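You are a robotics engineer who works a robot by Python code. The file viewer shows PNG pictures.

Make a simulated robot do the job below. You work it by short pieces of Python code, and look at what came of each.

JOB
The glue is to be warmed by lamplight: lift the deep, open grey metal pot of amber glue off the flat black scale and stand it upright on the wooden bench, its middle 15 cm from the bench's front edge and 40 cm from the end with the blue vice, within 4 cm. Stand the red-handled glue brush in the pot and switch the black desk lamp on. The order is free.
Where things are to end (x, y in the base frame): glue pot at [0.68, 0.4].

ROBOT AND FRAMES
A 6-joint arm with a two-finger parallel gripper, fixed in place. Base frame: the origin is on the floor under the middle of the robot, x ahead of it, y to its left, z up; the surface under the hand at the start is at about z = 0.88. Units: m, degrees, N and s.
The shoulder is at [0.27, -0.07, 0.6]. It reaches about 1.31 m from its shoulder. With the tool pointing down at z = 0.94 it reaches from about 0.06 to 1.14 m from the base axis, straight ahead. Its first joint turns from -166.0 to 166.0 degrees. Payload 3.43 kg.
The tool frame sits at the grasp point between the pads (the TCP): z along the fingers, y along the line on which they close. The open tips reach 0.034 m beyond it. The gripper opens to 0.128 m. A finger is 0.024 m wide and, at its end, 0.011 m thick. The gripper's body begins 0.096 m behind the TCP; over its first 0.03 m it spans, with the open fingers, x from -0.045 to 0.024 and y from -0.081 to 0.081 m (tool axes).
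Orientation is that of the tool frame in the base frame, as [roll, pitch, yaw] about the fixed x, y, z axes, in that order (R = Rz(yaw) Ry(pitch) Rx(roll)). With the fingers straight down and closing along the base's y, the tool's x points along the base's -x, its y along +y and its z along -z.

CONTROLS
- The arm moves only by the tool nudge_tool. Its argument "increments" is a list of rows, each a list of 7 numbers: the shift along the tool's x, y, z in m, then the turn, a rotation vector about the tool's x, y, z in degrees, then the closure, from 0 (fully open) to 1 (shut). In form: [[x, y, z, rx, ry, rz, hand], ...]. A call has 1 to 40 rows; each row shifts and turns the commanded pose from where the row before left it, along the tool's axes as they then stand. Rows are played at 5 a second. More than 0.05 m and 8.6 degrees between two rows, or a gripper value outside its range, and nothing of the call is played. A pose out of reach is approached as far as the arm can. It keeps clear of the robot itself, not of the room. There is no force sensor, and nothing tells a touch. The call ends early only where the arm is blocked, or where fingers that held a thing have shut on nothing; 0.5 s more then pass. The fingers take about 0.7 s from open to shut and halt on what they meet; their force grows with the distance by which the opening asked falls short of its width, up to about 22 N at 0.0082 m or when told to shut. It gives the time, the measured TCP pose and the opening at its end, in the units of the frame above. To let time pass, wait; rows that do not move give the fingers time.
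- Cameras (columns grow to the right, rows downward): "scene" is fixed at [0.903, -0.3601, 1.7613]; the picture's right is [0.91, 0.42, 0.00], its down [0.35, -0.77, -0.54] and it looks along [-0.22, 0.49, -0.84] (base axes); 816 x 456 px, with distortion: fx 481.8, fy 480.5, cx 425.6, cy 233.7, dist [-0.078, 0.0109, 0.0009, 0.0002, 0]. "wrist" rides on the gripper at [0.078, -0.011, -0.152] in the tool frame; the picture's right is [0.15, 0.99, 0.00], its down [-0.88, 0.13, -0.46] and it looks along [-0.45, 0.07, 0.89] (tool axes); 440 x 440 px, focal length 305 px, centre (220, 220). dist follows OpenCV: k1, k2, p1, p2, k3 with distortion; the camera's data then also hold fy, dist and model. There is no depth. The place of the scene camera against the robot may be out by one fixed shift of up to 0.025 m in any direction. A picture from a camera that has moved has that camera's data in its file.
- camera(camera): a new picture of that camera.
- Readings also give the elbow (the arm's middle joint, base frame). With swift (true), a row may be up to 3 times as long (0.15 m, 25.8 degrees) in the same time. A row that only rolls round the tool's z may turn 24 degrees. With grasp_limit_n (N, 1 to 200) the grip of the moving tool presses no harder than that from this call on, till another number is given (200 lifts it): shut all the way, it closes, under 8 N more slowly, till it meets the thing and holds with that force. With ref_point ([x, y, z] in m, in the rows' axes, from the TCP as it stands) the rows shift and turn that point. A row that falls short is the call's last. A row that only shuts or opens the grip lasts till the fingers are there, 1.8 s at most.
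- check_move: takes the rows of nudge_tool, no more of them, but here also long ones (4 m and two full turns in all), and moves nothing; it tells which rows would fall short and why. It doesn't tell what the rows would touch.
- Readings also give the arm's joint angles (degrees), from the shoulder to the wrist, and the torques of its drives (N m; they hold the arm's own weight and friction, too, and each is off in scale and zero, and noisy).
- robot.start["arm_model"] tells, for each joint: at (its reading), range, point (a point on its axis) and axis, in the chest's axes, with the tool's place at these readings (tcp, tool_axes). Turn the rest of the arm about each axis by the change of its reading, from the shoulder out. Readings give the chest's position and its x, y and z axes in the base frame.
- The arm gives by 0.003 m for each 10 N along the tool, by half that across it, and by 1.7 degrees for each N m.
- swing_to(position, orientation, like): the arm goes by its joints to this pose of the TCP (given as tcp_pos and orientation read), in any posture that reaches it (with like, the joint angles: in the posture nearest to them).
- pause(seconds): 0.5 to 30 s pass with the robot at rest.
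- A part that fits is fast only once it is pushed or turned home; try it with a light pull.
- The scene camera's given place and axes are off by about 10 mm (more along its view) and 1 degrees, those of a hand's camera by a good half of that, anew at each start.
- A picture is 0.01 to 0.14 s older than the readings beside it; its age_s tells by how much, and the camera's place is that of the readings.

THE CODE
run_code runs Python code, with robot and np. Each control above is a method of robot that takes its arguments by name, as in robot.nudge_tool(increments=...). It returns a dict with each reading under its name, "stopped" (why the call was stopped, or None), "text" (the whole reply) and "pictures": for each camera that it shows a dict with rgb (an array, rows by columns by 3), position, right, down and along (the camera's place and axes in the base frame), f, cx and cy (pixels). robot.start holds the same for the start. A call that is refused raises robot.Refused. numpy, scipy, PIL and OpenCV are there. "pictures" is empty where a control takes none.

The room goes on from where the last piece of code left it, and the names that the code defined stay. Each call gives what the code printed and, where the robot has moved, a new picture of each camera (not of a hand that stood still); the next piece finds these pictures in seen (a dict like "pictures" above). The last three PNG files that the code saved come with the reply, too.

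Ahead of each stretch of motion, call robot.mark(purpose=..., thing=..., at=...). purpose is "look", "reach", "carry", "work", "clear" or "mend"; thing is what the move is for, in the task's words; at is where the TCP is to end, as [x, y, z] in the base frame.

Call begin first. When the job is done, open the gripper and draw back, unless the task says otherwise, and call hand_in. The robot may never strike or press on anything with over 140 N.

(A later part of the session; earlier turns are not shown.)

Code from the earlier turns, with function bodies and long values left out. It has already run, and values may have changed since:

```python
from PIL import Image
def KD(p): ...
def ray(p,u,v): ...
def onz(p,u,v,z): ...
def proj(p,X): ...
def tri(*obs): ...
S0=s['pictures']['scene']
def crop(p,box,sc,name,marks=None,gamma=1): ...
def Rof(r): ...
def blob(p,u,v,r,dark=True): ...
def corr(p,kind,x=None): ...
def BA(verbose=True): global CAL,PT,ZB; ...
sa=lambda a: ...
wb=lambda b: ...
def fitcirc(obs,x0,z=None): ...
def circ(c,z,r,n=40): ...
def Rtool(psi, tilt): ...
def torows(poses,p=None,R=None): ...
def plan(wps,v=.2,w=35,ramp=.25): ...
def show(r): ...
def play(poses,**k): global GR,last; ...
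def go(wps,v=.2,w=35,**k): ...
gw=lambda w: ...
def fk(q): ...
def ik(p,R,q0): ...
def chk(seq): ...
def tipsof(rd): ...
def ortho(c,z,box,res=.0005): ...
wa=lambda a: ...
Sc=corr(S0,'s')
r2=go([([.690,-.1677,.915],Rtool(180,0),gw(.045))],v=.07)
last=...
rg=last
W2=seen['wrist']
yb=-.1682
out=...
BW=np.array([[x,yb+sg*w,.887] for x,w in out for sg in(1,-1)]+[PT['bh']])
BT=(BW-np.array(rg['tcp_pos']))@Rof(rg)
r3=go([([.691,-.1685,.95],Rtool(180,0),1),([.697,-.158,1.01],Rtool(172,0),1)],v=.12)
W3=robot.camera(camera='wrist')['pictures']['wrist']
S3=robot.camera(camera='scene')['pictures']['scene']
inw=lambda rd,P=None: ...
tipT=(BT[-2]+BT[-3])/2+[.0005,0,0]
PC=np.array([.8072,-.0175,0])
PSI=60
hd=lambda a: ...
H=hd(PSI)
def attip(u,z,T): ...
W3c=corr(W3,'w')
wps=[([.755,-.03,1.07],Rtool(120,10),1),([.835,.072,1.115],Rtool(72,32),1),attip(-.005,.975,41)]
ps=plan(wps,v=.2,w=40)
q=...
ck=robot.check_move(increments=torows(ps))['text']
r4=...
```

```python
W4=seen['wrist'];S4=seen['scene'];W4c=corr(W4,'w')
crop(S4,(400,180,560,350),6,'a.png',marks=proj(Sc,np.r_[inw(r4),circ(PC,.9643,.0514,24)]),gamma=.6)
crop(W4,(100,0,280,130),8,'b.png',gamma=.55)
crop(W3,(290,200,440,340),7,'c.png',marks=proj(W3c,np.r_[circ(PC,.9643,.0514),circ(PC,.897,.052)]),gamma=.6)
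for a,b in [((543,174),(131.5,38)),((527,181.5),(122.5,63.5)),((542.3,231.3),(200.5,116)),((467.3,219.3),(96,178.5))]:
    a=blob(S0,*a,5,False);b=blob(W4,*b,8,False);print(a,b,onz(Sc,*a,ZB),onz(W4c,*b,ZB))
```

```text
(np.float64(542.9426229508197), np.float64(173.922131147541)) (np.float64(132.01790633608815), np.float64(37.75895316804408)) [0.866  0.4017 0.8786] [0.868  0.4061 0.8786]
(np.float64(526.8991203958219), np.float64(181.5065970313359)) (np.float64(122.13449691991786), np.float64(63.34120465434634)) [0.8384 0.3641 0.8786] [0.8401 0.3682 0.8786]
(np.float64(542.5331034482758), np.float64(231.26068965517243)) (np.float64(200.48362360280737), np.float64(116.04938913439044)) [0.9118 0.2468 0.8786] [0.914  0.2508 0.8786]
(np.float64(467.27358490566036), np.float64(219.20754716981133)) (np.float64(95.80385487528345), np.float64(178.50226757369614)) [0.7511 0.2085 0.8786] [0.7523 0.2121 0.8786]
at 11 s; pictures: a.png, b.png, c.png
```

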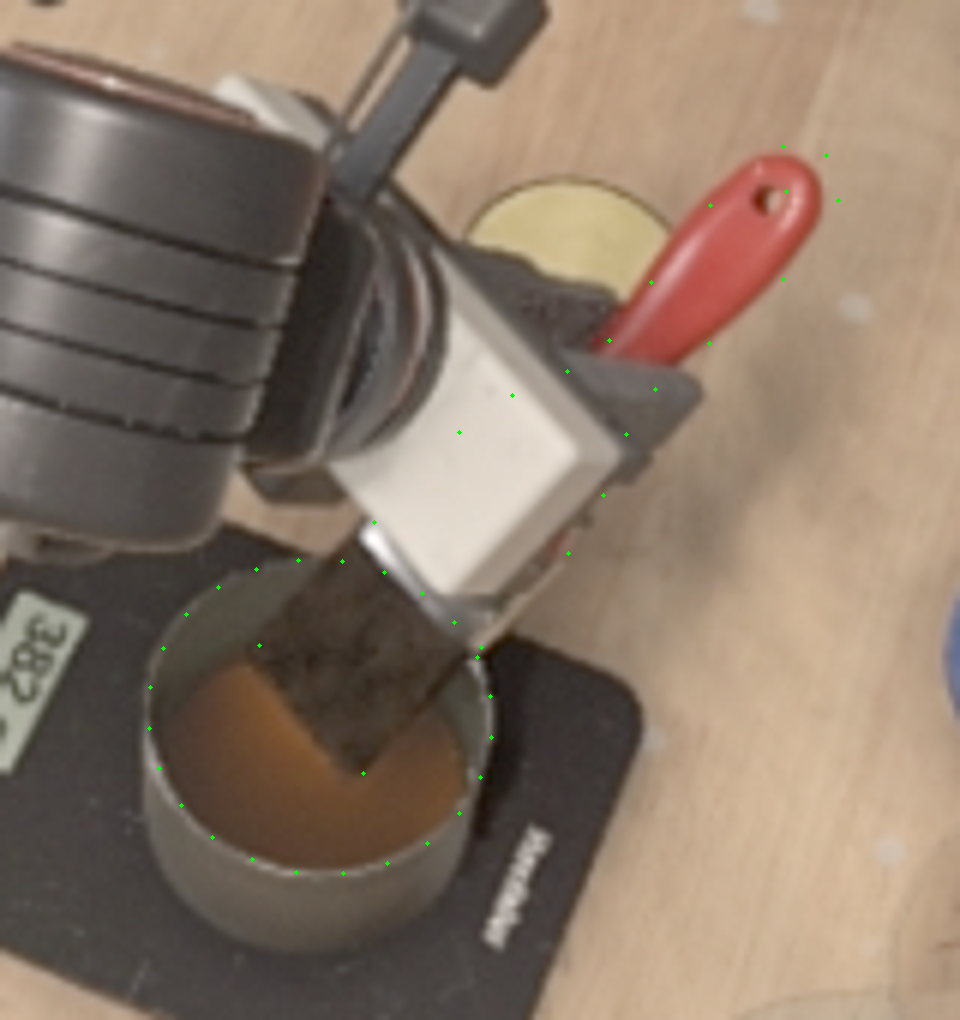

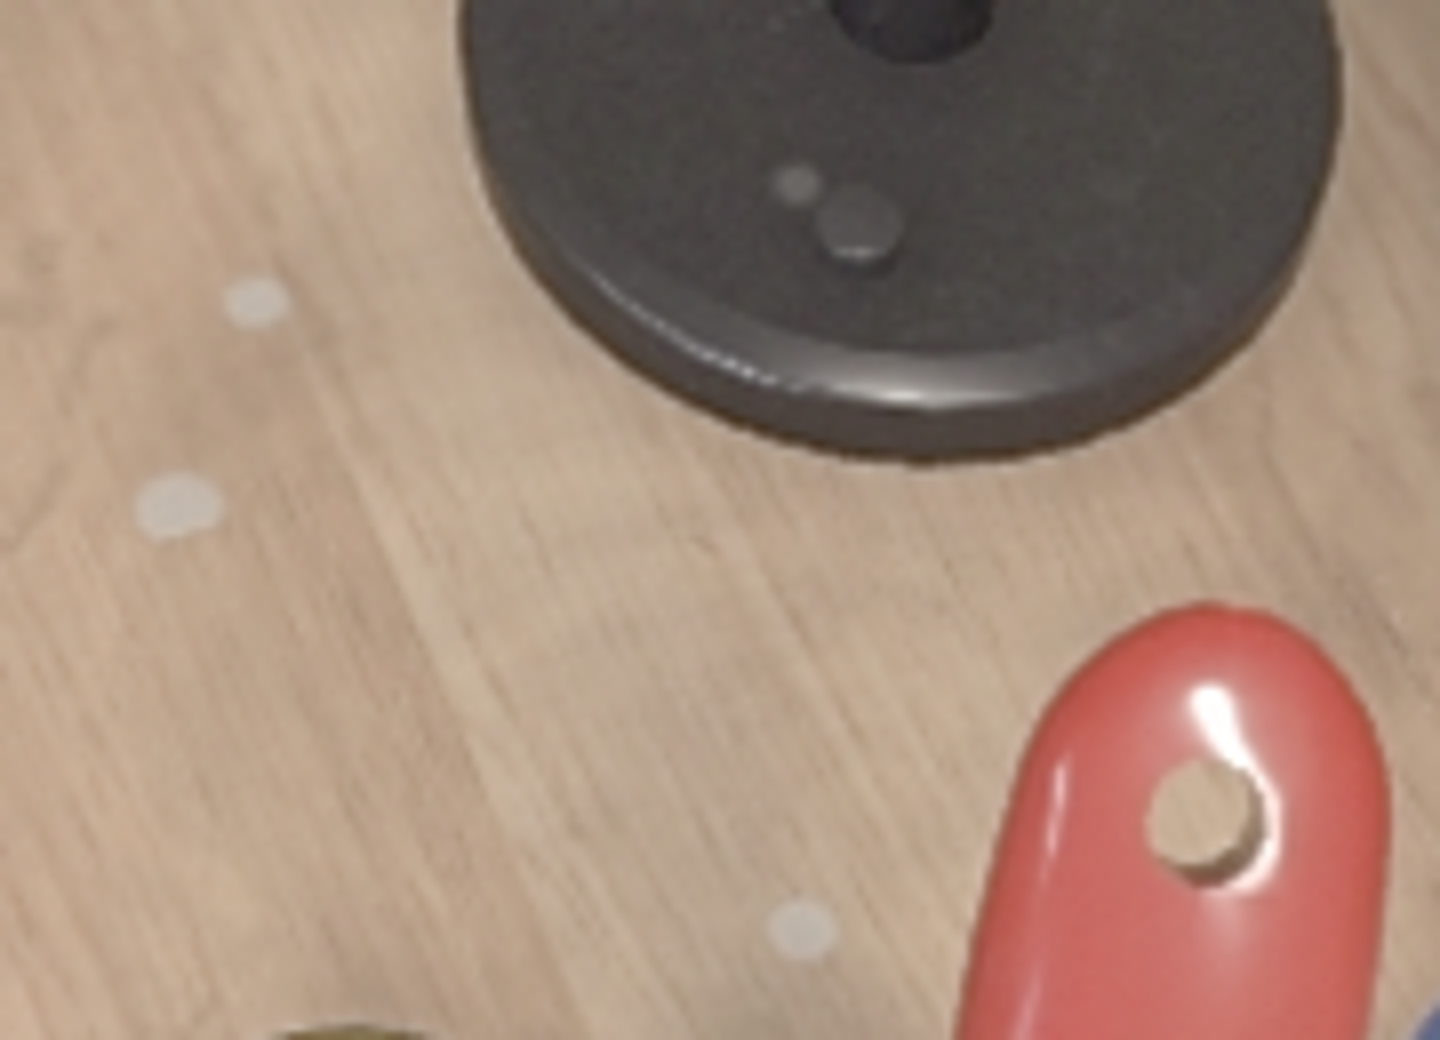

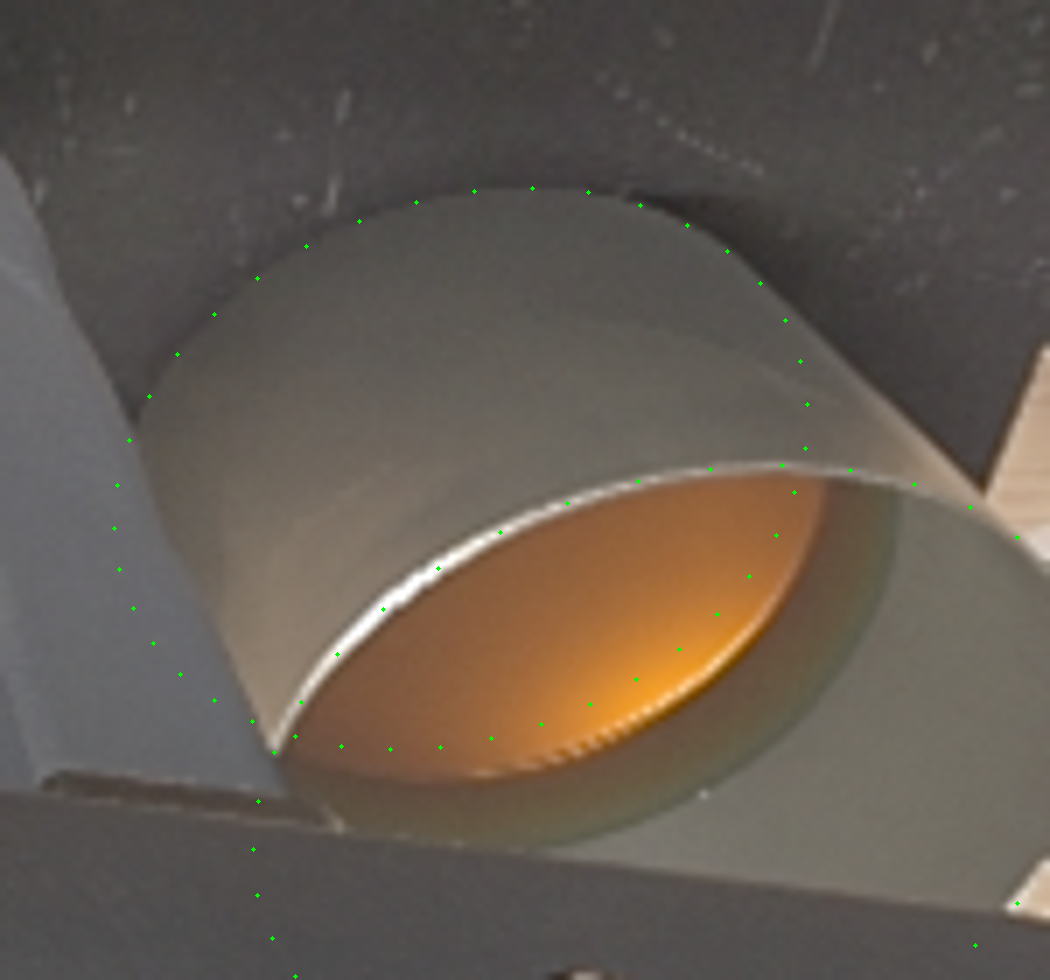

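```python
print('amber',fitcirc([(W3c,(290+a/7,200+b/7)) for a,b in[(826,490),(800,570),(750,640),(680,697),(580,750),(460,780),(340,775)]]+[(Sc,(410+a/10,260+b/10)) for a,b in[(175,405),(270,310),(420,277),(560,320),(650,410),(678,500)]],[.807,-.0175,.907,.049]))
r5=go([attip(-.033,.917,40)],v=.05)
S5=robot.camera(camera='scene')['pictures']['scene']
crop(S5,(380,210,540,350),7,'a.png',marks=proj(Sc,np.r_[inw(r5),circ(PC,.9643,.0514,24)]),gamma=.6)
t=inw(r5,tipT[None])[0]-PC;print('tip u,v,z',t@H,t@hd(PSI+90),t[2])
```

```text
amber (array([ 0.8067, -0.0182,  0.9071,  0.0503]), np.float64(0.0006083840889521686))
None 13.6 [0.8352, 0.0333, 1.0321] [179.7, -40.0, 60.5] 0.0236 
 q [4.2, -4.8, 0.0, 94.0, 36.9, 74.3, 110.5] 
 tq [0.31, -16.64, 0.55, -18.65, 1.08, -0.52, -0.03]
tip u,v,z -0.032665547655989835 -0.0005567188259723699 0.9165323178485957
at 14 s; pictures: scene, wrist, a.png
```

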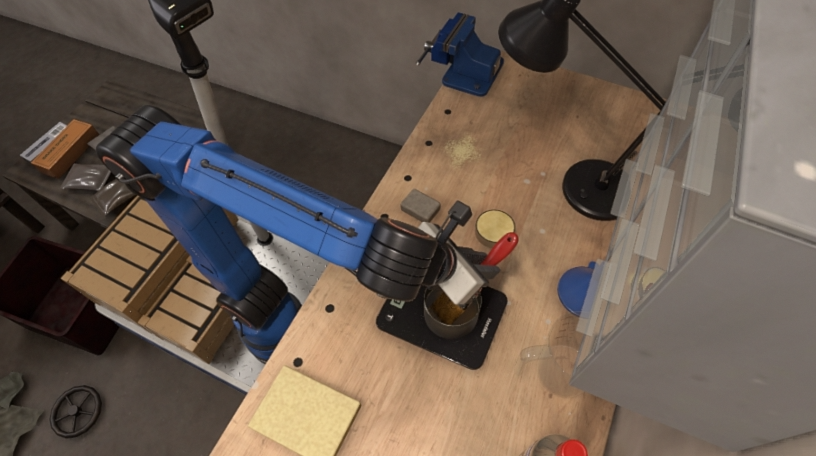

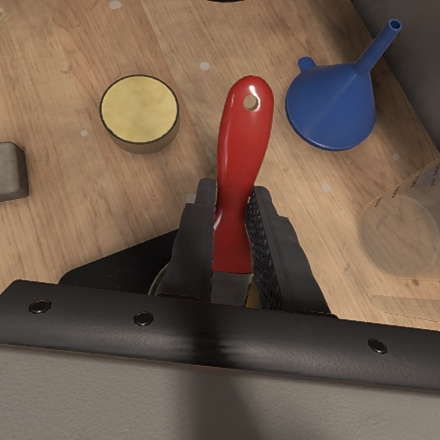

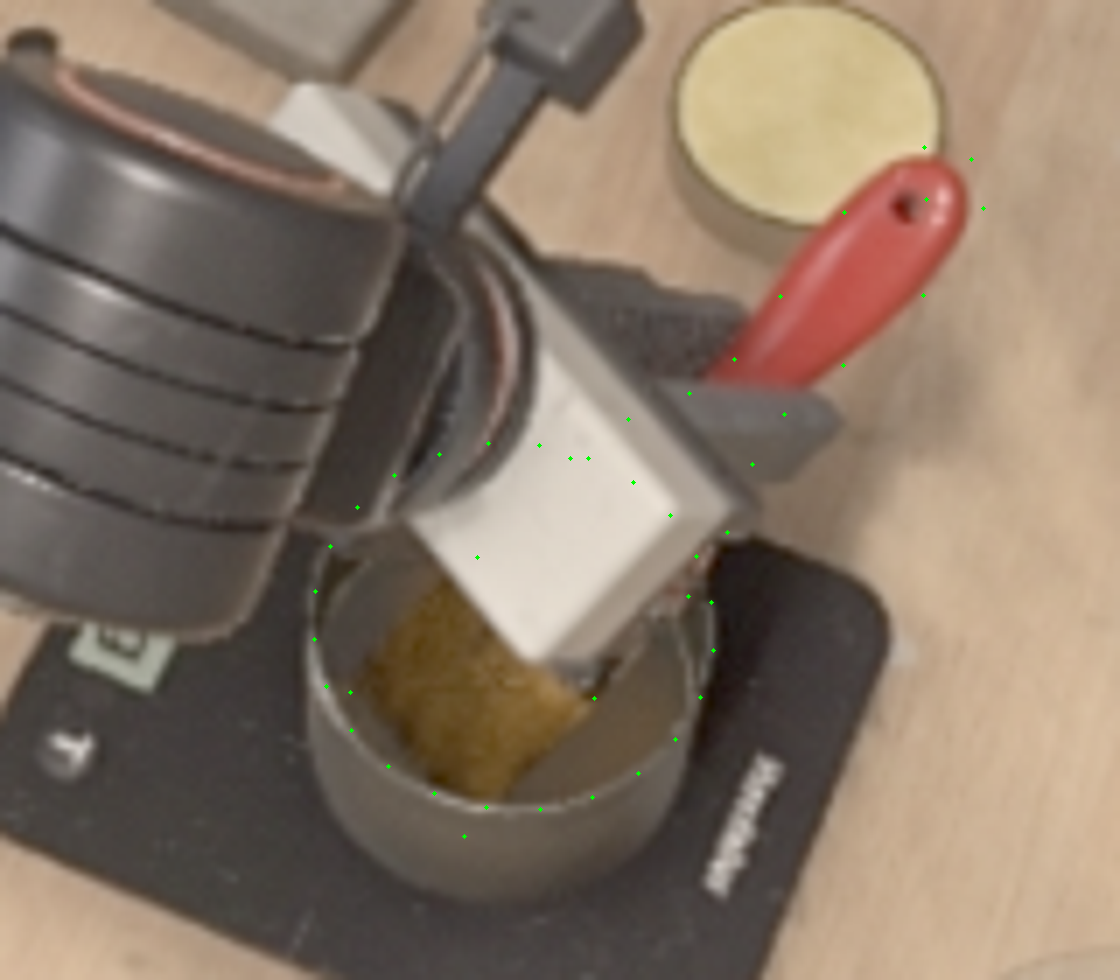

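```python
W5=seen['wrist'];W5c=corr(W5,'w')
def avg(cam,n=4):
    ps=[robot.camera(camera=cam)['pictures'][cam] for _ in range(n)];p=dict(ps[0]);p['rgb']=np.mean([a['rgb'] for a in ps],0).round().astype(np.uint8);return p
def side(items,name):
    ims=[]
    for it in items: crop(*it[:3],'/tmp/t.png',gamma=it[3],marks=it[4] if len(it)>4 else None);ims.append(np.array(Image.open('/tmp/t.png')))
    Image.fromarray(np.hstack(ims)).save(name)
S5=avg('scene')
side([(S4,(410,260,500,350),8,.7),(S5,(410,260,500,350),8,.7)],'a.png')
crop(W5,(120,170,340,330),6,'b.png',gamma=.6,marks=proj(W5c,circ(PC,.9643,.0514,48)))
print(blob(W4,250,103,10,False),blob(W5,250,103,10,False))
```

```text
(np.float64(256.80959010554943), np.float64(101.45428349413974)) (np.float64(257.18204121687927), np.float64(100.52623487078836))
at 14 s; pictures: t.png, a.png, b.png
```

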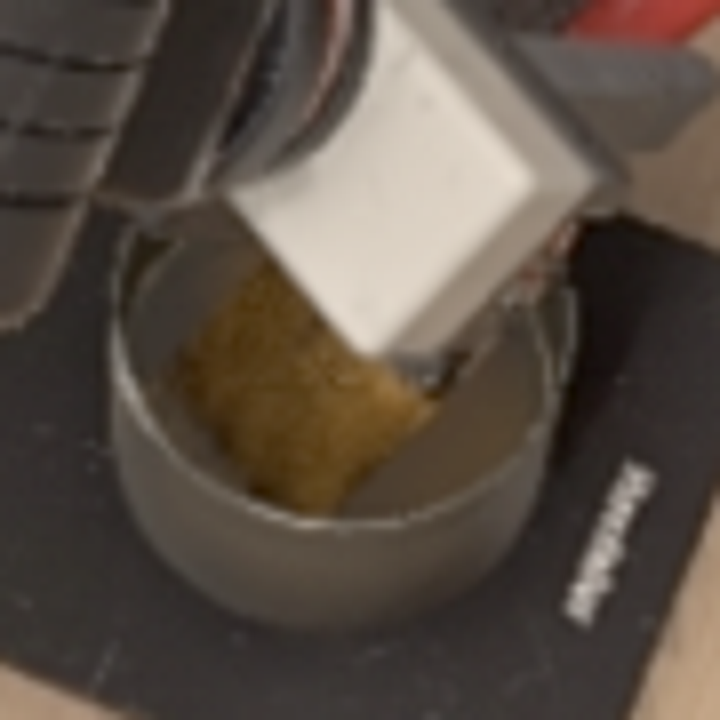

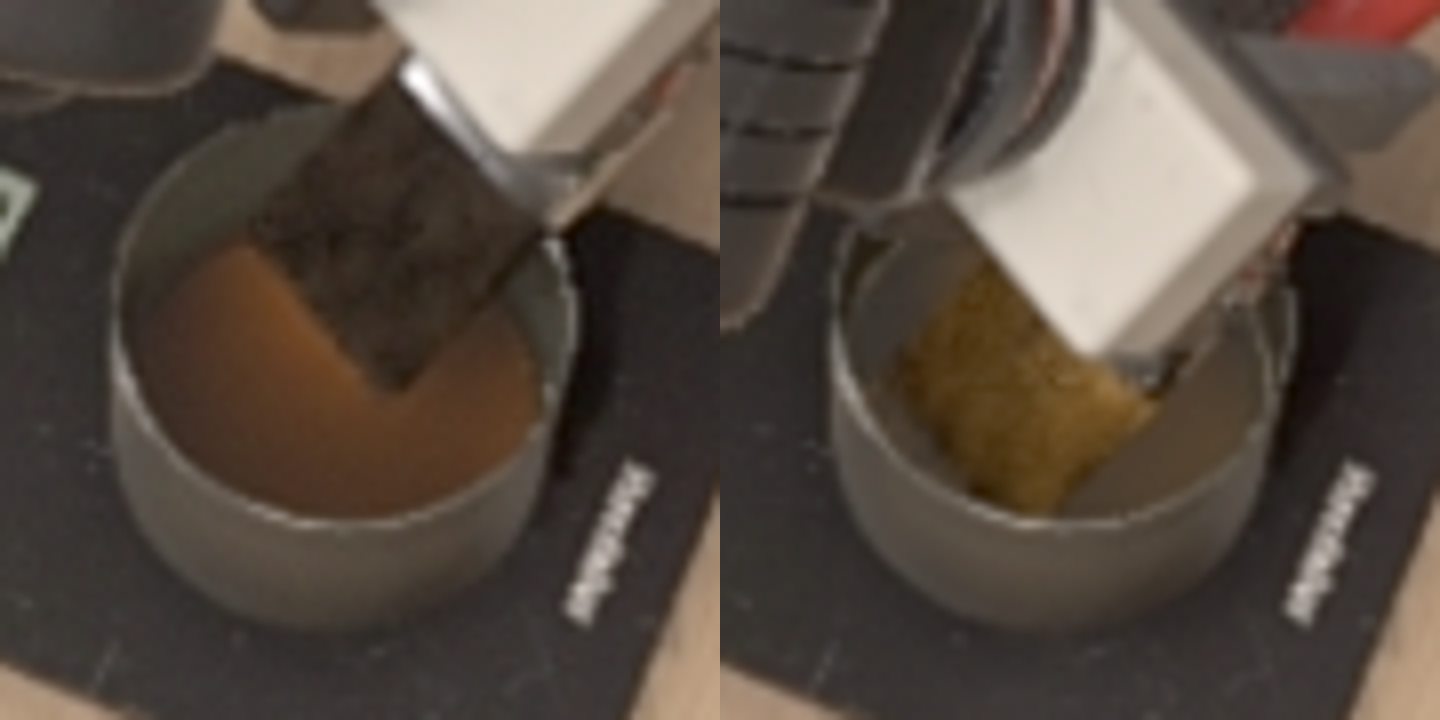

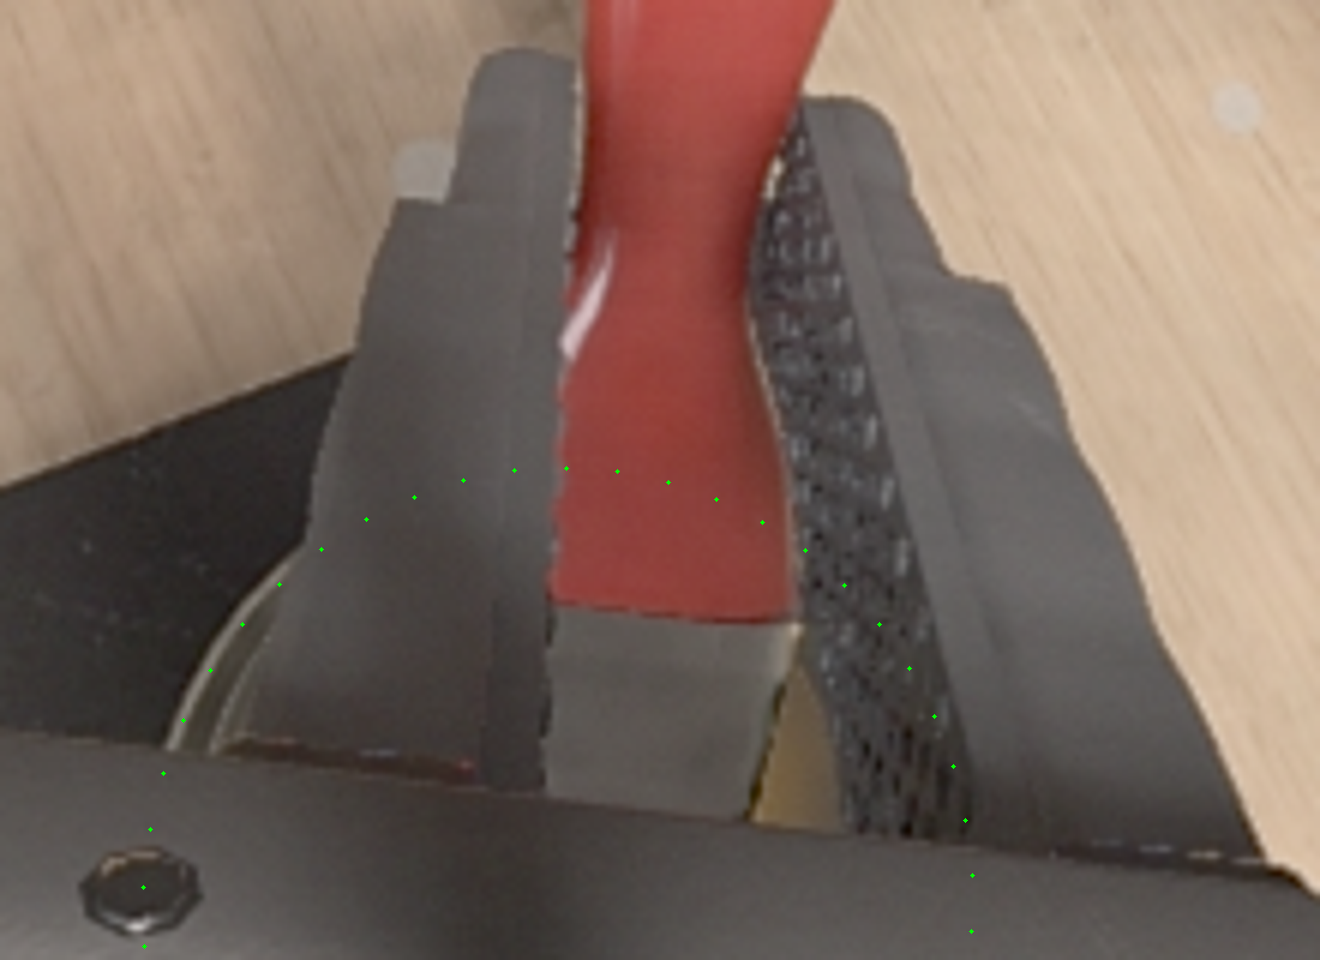

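```python
oS=[(Sc,(410+a/8,260+b/8)) for a,b in[(127,320),(137,275),(165,243),(543,325),(557,375),(552,420)]]
oW=[(W5c,(120+a/6,170+b/6)) for a,b in[(212,745),(232,695),(262,640)]]
print(fitcirc(oS+oW,[.807,-.0175,.94,.049]))
for z in(.93,.935,.94,.945,.95,.955): print(z,fitcirc(oS,[.807,-.0175,.94,.049],z=z),[np.linalg.norm(onz(c,*u,z)[:2]-PC[:2]).round(4) for c,u in oW])
print('rim w',[np.linalg.norm(onz(W5c,120+a/6,170+b/6,.9643)[:2]-PC[:2]).round(4) for a,b in[(172,740),(220,645),(295,555)]])
W5a=avg('wrist')
side([(W4,(200,60,300,160),6,.7),(W5a,(200,60,300,160),6,.7)],'a.png')
crop(W5a,(135,245,275,320),11,'b.png',gamma=.5)
crop(S5,(415,270,490,345),14,'c.png',gamma=.5)
```

```text
(array([ 0.8066, -0.0183,  0.9319,  0.0507]), np.float64(0.001044745462207293))
0.93 (array([ 0.8064, -0.0178,  0.9423,  0.0509]), np.float64(0.001005147365422926)) [np.float64(0.0501), np.float64(0.0505), np.float64(0.0513)]
0.935 (array([ 0.807 , -0.0199,  0.9494,  0.0506]), np.float64(0.0009991074987436704)) [np.float64(0.0496), np.float64(0.05), np.float64(0.0508)]
0.94 (array([ 0.8076, -0.022 ,  0.941 ,  0.0503]), np.float64(0.0009930799725871992)) [np.float64(0.0492), np.float64(0.0496), np.float64(0.0504)]
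0.945 (array([ 0.8082, -0.0241, -0.2976,  0.05  ]), np.float64(0.000986949795205673)) [np.float64(0.0487), np.float64(0.0492), np.float64(0.0499)]
0.95 (array([ 0.8088, -0.0262,  0.9312,  0.0497]), np.float64(0.0009809025491271939)) [np.float64(0.0482), np.float64(0.0487), np.float64(0.0495)]
0.955 (array([ 0.8095, -0.0282,  0.931 ,  0.0494]), np.float64(0.0009748040724673473)) [np.float64(0.0478), np.float64(0.0483), np.float64(0.049)]
rim w [np.float64(0.0517), np.float64(0.0521), np.float64(0.0528)]
at 14 s; pictures: a.png, b.png, c.png
```

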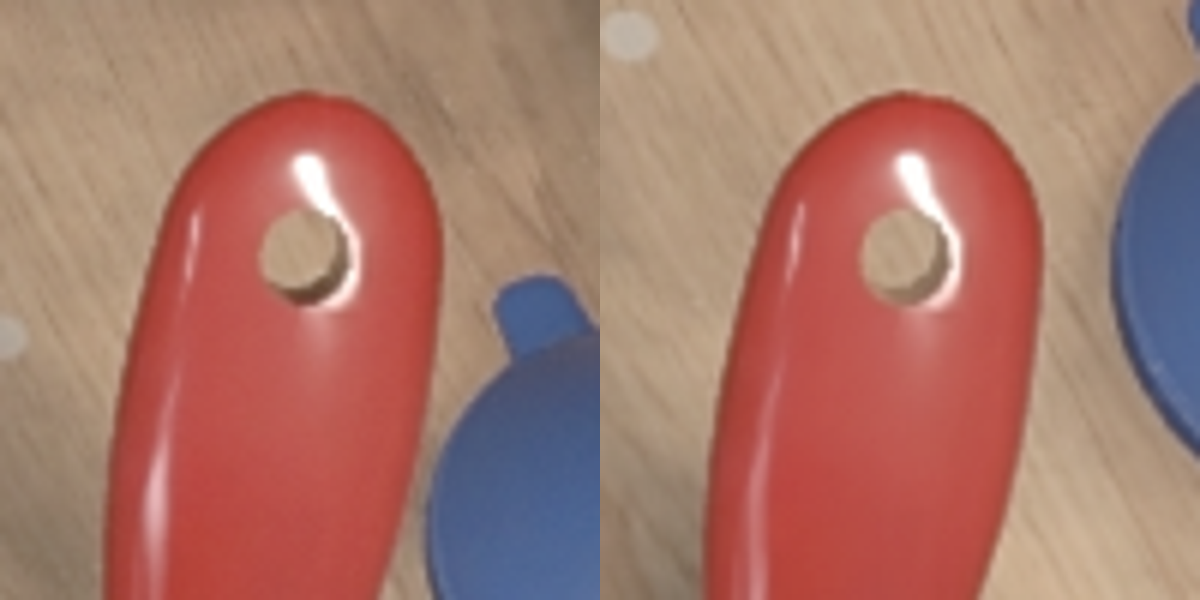

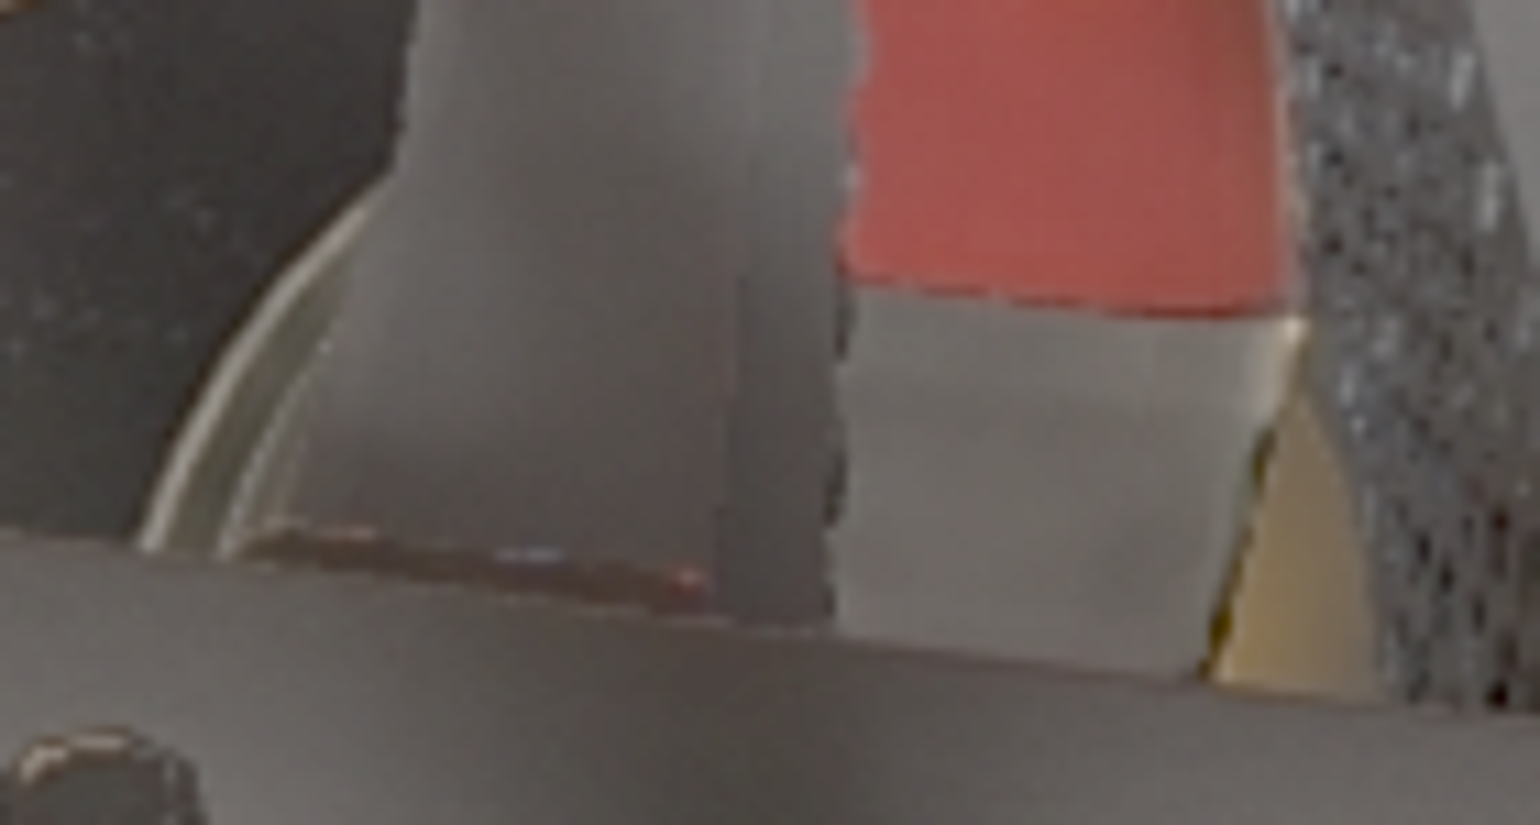

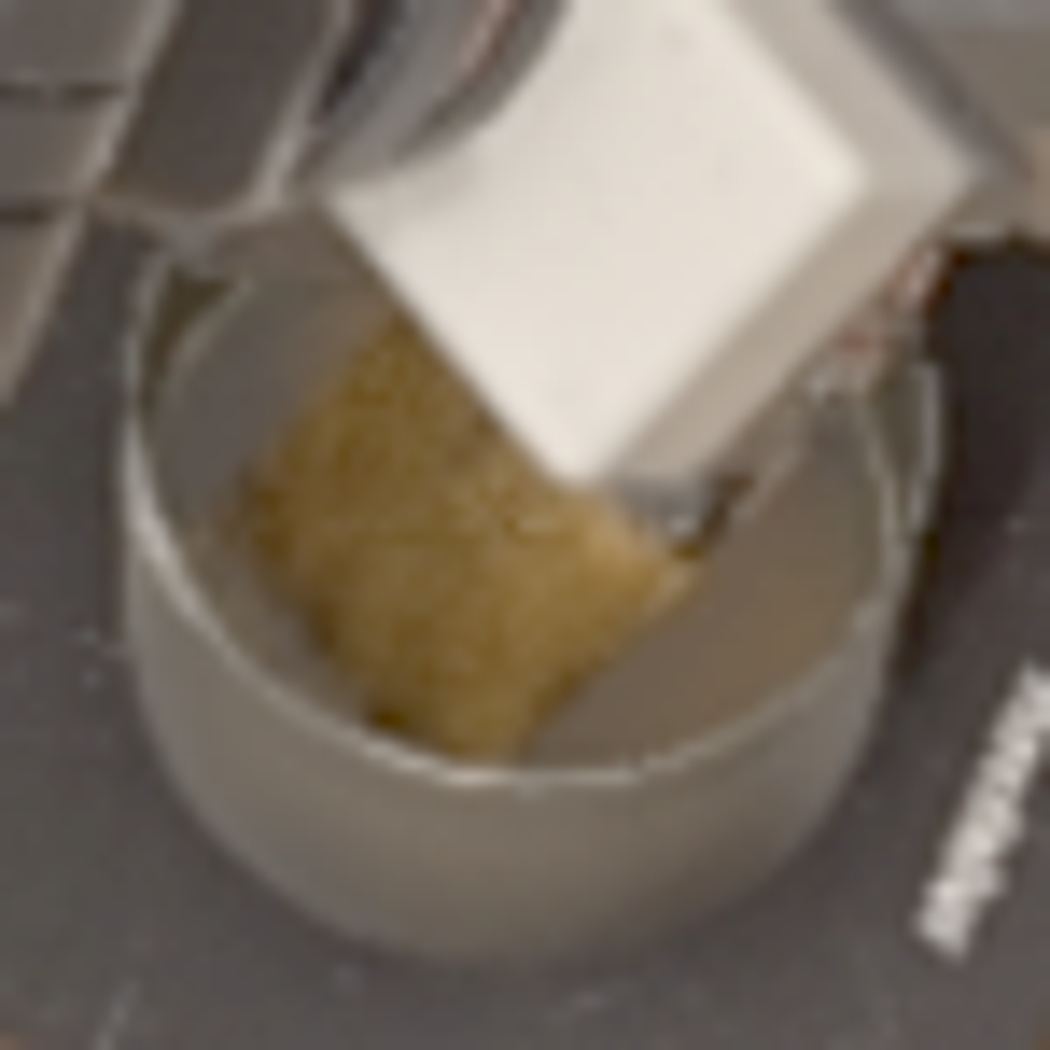

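```python
r6=go([attip(-.034,.909,41.3)],v=.02,w=10)
t=inw(r6,tipT[None])[0]-PC;print('tip u,v,z',t@H,t@hd(PSI+90),t[2])
W6=robot.camera(camera='wrist')['pictures']['wrist']
robot.mark(purpose='clear',thing='red-handled glue brush',at=list(r6['tcp_pos']))
last=robot.nudge_tool(increments=[[0]*6+[gw(.022)],[0]*6+[gw(.028)],[0]*6+[gw(.036)]]);GR=gw(.036);show(last);r7=last
W7=robot.camera(camera='wrist')['pictures']['wrist']
side([(W6,(130,50,330,330),3.5,.7),(W7,(130,50,330,330),3.5,.7)],'a.png')
```

```text
None 14.4 [0.8344, 0.0287, 1.0272] [-179.8, -41.3, 59.6] 0.0237 
 q [5.1, -5.1, 0.0, 95.2, 38.4, 73.6, 109.5] 
 tq [-0.57, -16.5, 0.25, -19.16, 0.93, -0.32, 0.04]
tip u,v,z -0.03441334922465593 -0.0004941805573405613 0.9095998333986106
None 16.1 [0.8345, 0.0284, 1.0268] [-179.7, -41.3, 59.4] 0.0355 
 q [5.1, -5.1, 0.0, 95.3, 38.5, 73.7, 109.4] 
 tq [-0.06, -15.96, 0.24, -18.33, 0.89, -0.37, 0.0]
at 16 s; pictures: scene, wrist, t.png, a.png
```

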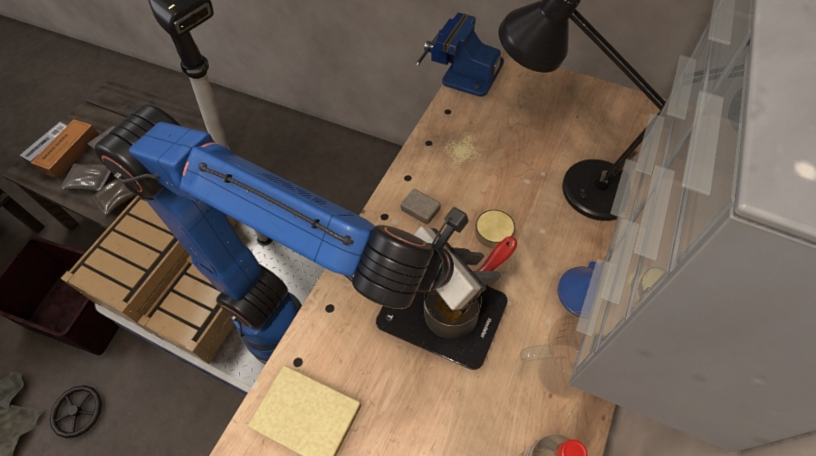

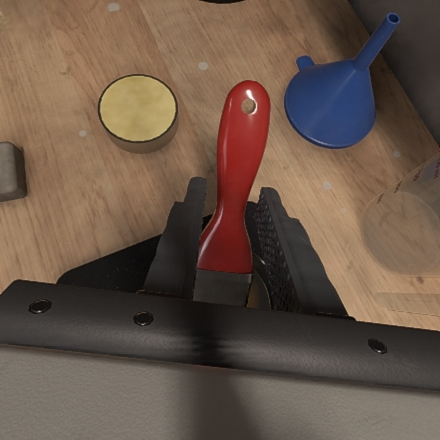

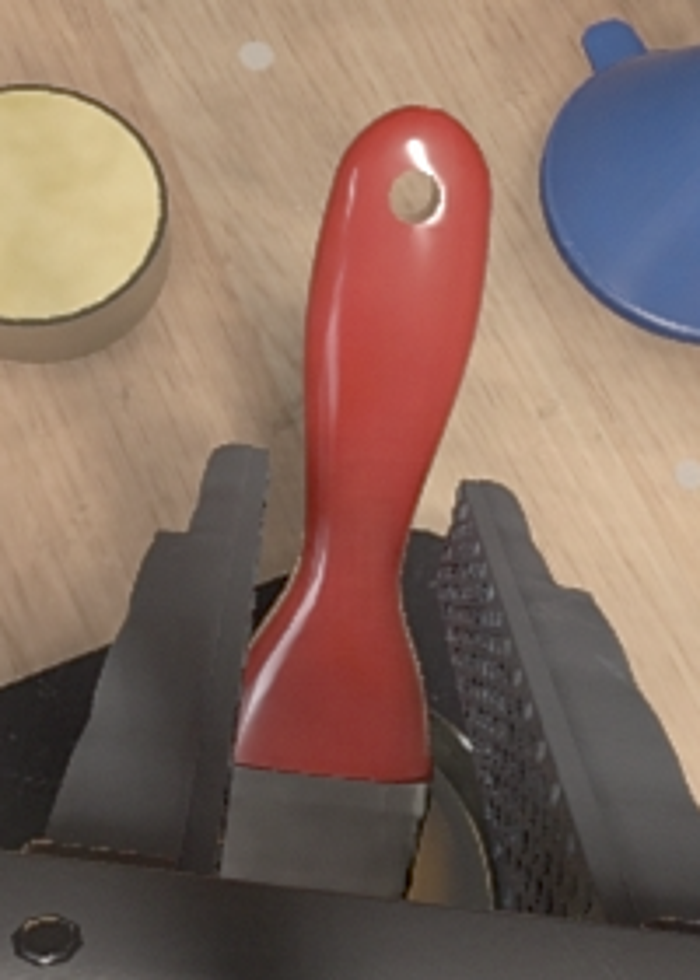

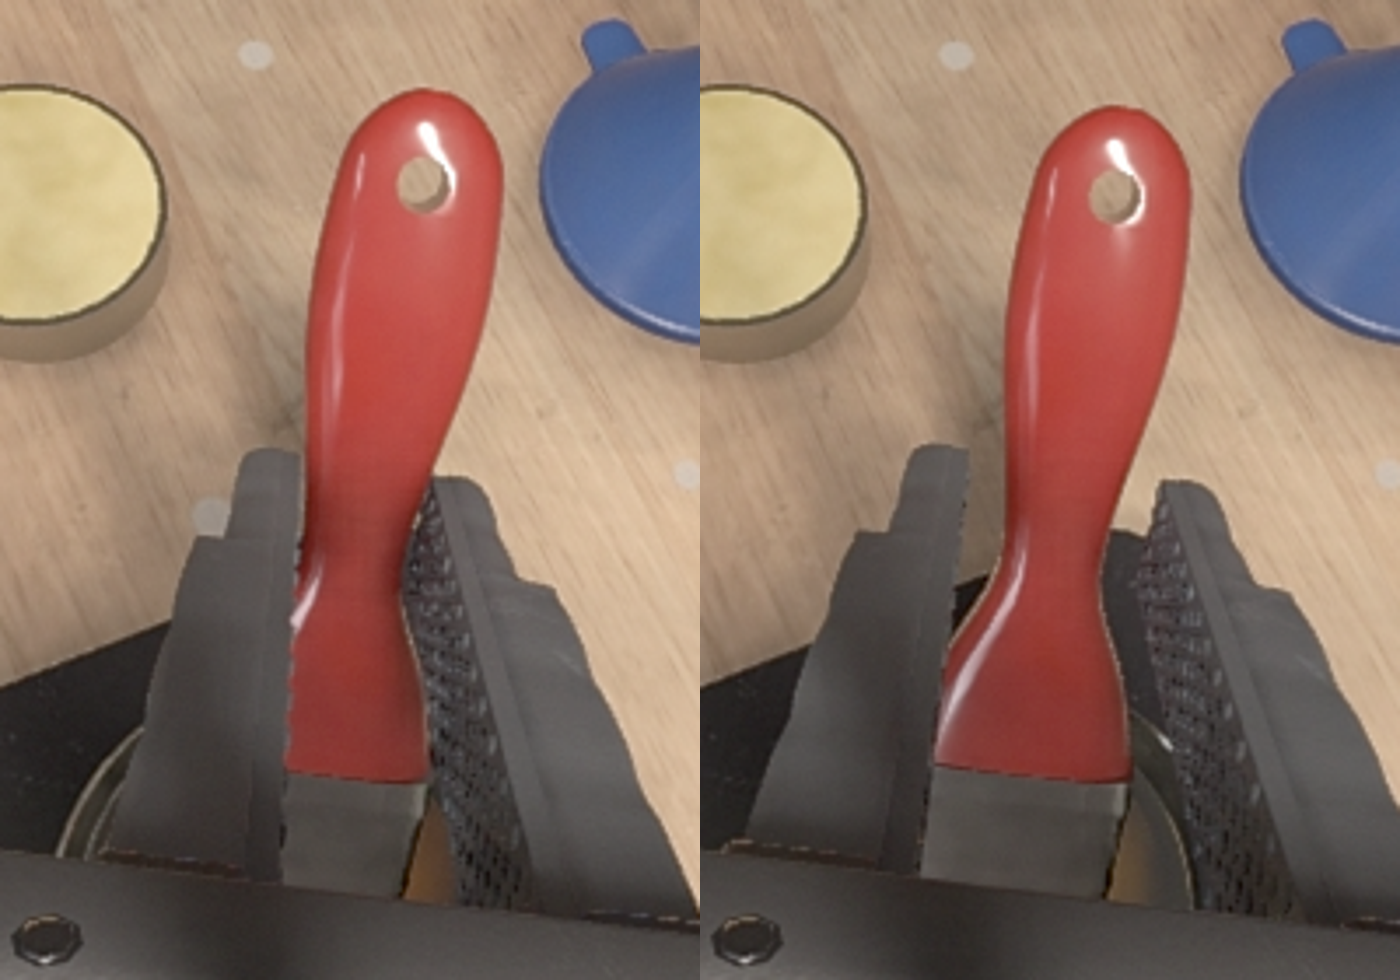

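```python
R7=Rof(r7);p7=np.array(r7['tcp_pos']);RP=Rtool(PSI,50)
robot.mark(purpose='reach',thing='glue pot',at=(PC+[0,0,.94]).tolist())
r8=go([(p7-R7[:,2]*.018-R7[:,0]*.003,Rtool(PSI,43),gw(.08)),(PC-H*.012+[0,0,1.0],RP,0)],v=.09)
W8=robot.camera(camera='wrist')['pictures']['wrist'];W8c=corr(W8,'w')
crop(W8,(90,0,390,320),4,'a.png',gamma=.65,marks=proj(W8c,np.r_[circ(PC,.9643,.0514,36),tipsof(r8)]))
```

```text
None 18.0 [0.7992, -0.0273, 0.9997] [179.8, -50.3, 60.3] 0.1279 
 q [16.0, -8.6, 0.0, 105.1, 50.5, 74.9, 93.7] 
 tq [-0.41, -12.39, 0.41, -18.73, 1.07, -0.09, 0.01]
at 18 s; pictures: scene, wrist, a.png
```

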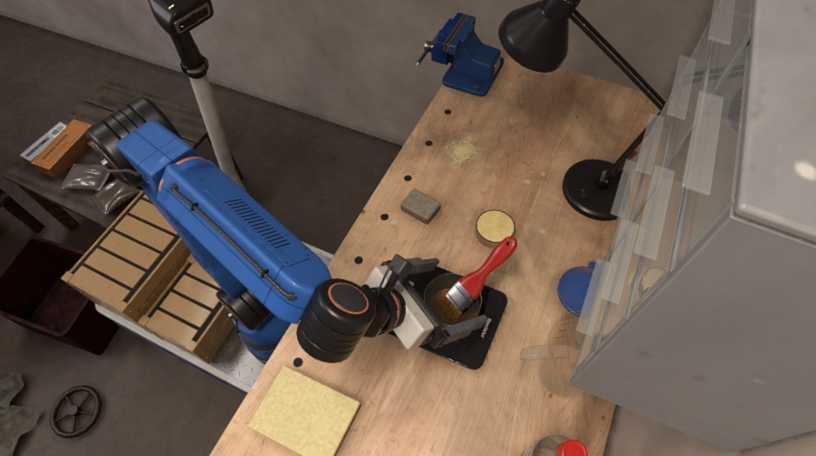

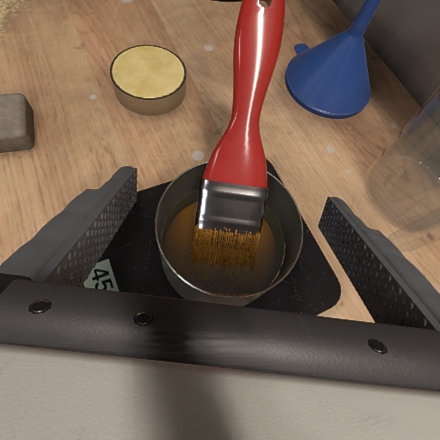

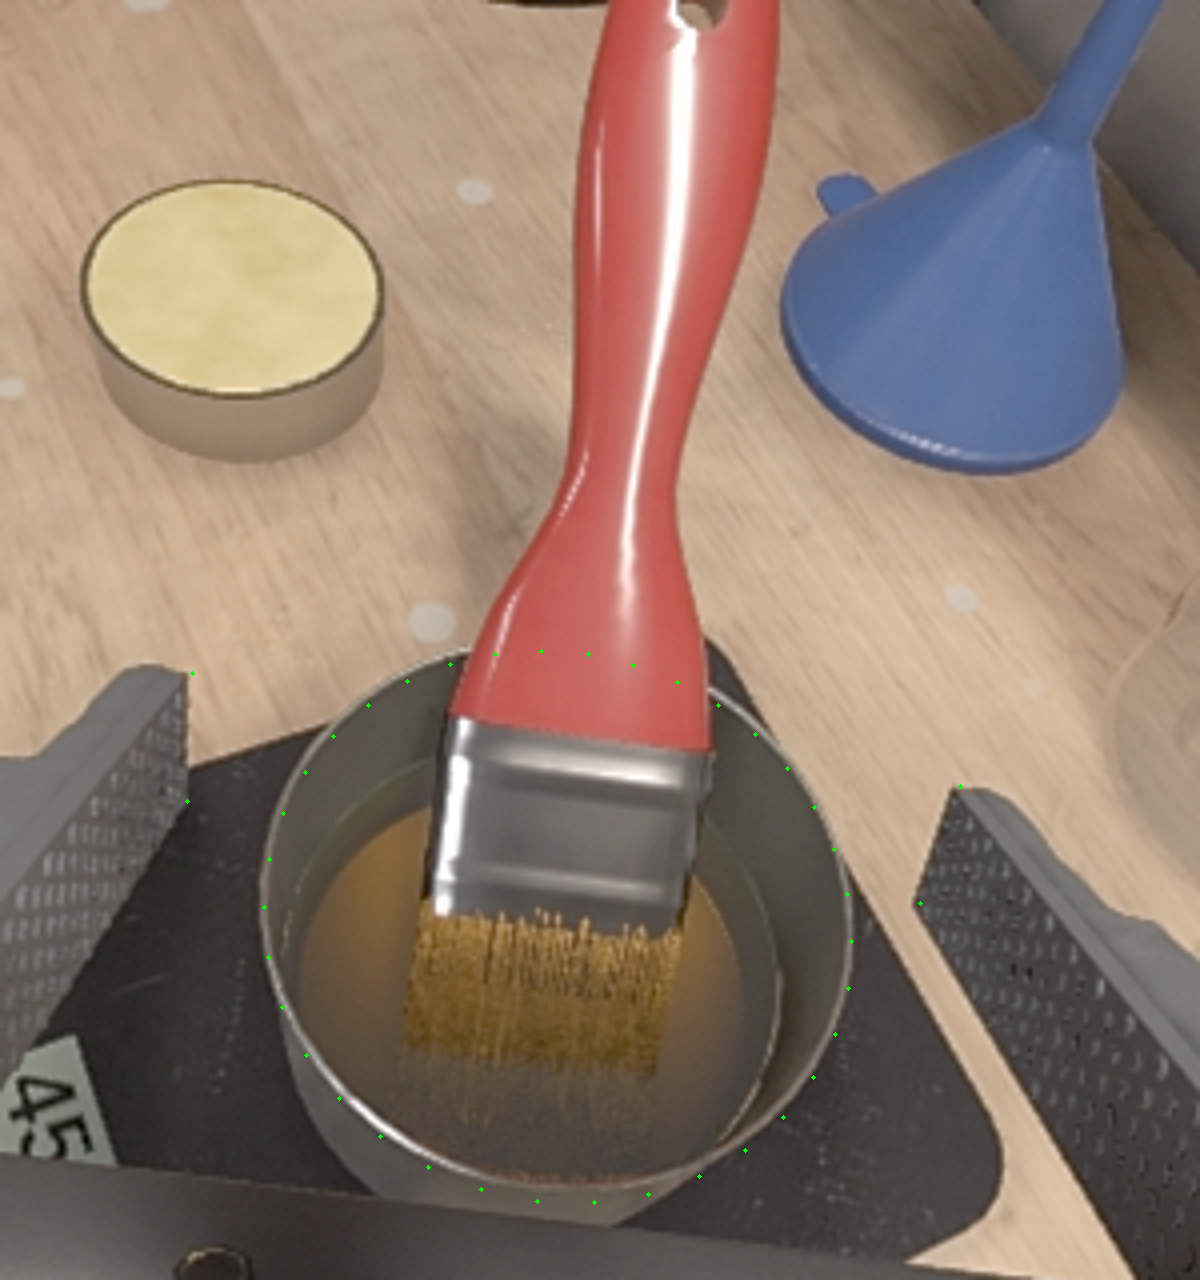

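```python
f8,e=fitcirc([(W8c,(90+a/4,b/4)) for a,b in[(450,657),(335,725),(265,880),(285,1005),(380,1125),(570,1190),(745,1137),(850,930),(790,760),(720,697)]],[.807,-.0175,.964,.051],z=.9643);print(f8,e)
PG=np.r_[f8[:2],.94]+H*.001
robot.mark(purpose='reach',thing='glue pot',at=PG.tolist())
r9=go([(PG,RP,0)],v=.07)
d=np.array(r9['tcp_pos'])-PG;print(d,d@H,d@hd(PSI+90))
W9=robot.camera(camera='wrist')['pictures']['wrist']
if not r9['stopped'] and np.abs(d).max()<.004:
    last=robot.nudge_tool(increments=[[0]*6+[gw(.112)],[0]*6+[gw(.102)],[0]*6+[1]]);GR=1.;show(last)
r10=last
```

```text
[ 0.808  -0.0158  0.964   0.0515] 0.0004067552129398688
None 19.6 [0.8098, -0.0144, 0.9396] [179.8, -49.6, 60.3] 0.1279 
 q [13.9, -7.4, 0.0, 110.7, 51.5, 69.1, 89.7] 
 tq [0.4, -14.04, 0.38, -18.86, 0.98, 0.1, 0.02]
[ 0.0013  0.0005 -0.0004] 0.001072545954924993 -0.000853554311905791
None 21.2 [0.8094, -0.0149, 0.9398] [-180.0, -49.7, 60.2] 0.1025 
 q [14.0, -7.3, 0.0, 110.6, 51.5, 69.4, 89.7] 
 tq [-0.12, -14.6, 0.36, -18.35, 1.22, -0.38, -0.04]
at 21 s; pictures: scene, wrist
```

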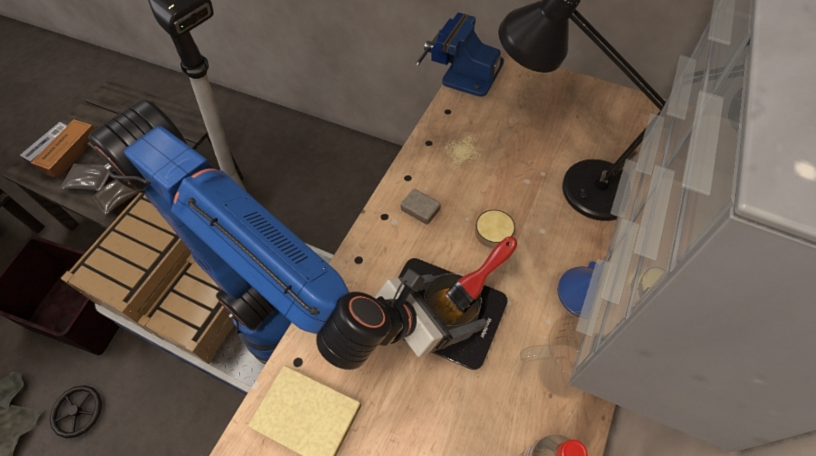

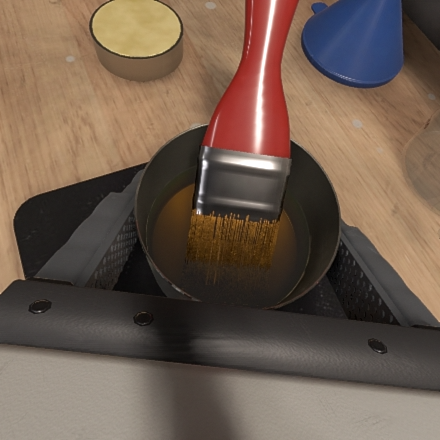

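```python
W10=seen['wrist']
tin=fitcirc([(W8c,(90+a/4,b/4)) for a,b in[(82,290),(232,181),(384,290),(235,397),(125,215),(340,365)]]+[(W4c,u) for u in[(109,159),(143,128),(177.5,159),(143,190)]]+[(Sc,u) for u in[(475.5,226),(515,227),(495,209.5),(495,243.5)]],[.818,.195,.91,.038]);print('tin',tin)
print('upper arm',[ (lambda o,d:o+d*(.412-o[1])/d[1])(*ray(Sc,*u)) for u in[(605,177),(666,110),(573,13),(499,33),(567,52),(545,72)]])
R10=Rof(r10);p10=np.array(r10['tcp_pos'])
robot.mark(purpose='carry',thing='glue pot',at=[.68,.4,.9215])
r11=go([(p10+[0,0,.015],R10,1),(p10+[-.004,.012,.036],R10,1)],v=.05)
W11=robot.camera(camera='wrist')['pictures']['wrist']
side([(W10,(110,0,370,330),3,.7),(W11,(110,0,370,330),3,.7)],'a.png')
```

```text
tin (array([0.8175, 0.2016, 0.9057, 0.0414]), np.float64(0.003918765521272009))
upper arm [array([0.9982, 0.412 , 0.9245]), array([1.0442, 0.412 , 1.1462]), array([0.8322, 0.412 , 1.2823]), array([0.7093, 0.412 , 1.2054]), array([0.8403, 0.412 , 1.2053]), array([0.8104, 0.412 , 1.1492])]
None 23.1 [0.8057, -0.0032, 0.9754] [179.7, -49.8, 60.2] 0.1025 
 q [12.7, -8.5, 0.0, 107.5, 50.4, 70.9, 94.0] 
 tq [0.03, -15.45, 0.48, -20.87, 1.96, -0.24, -0.06]
at 23 s; pictures: scene, wrist, t.png, a.png
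```

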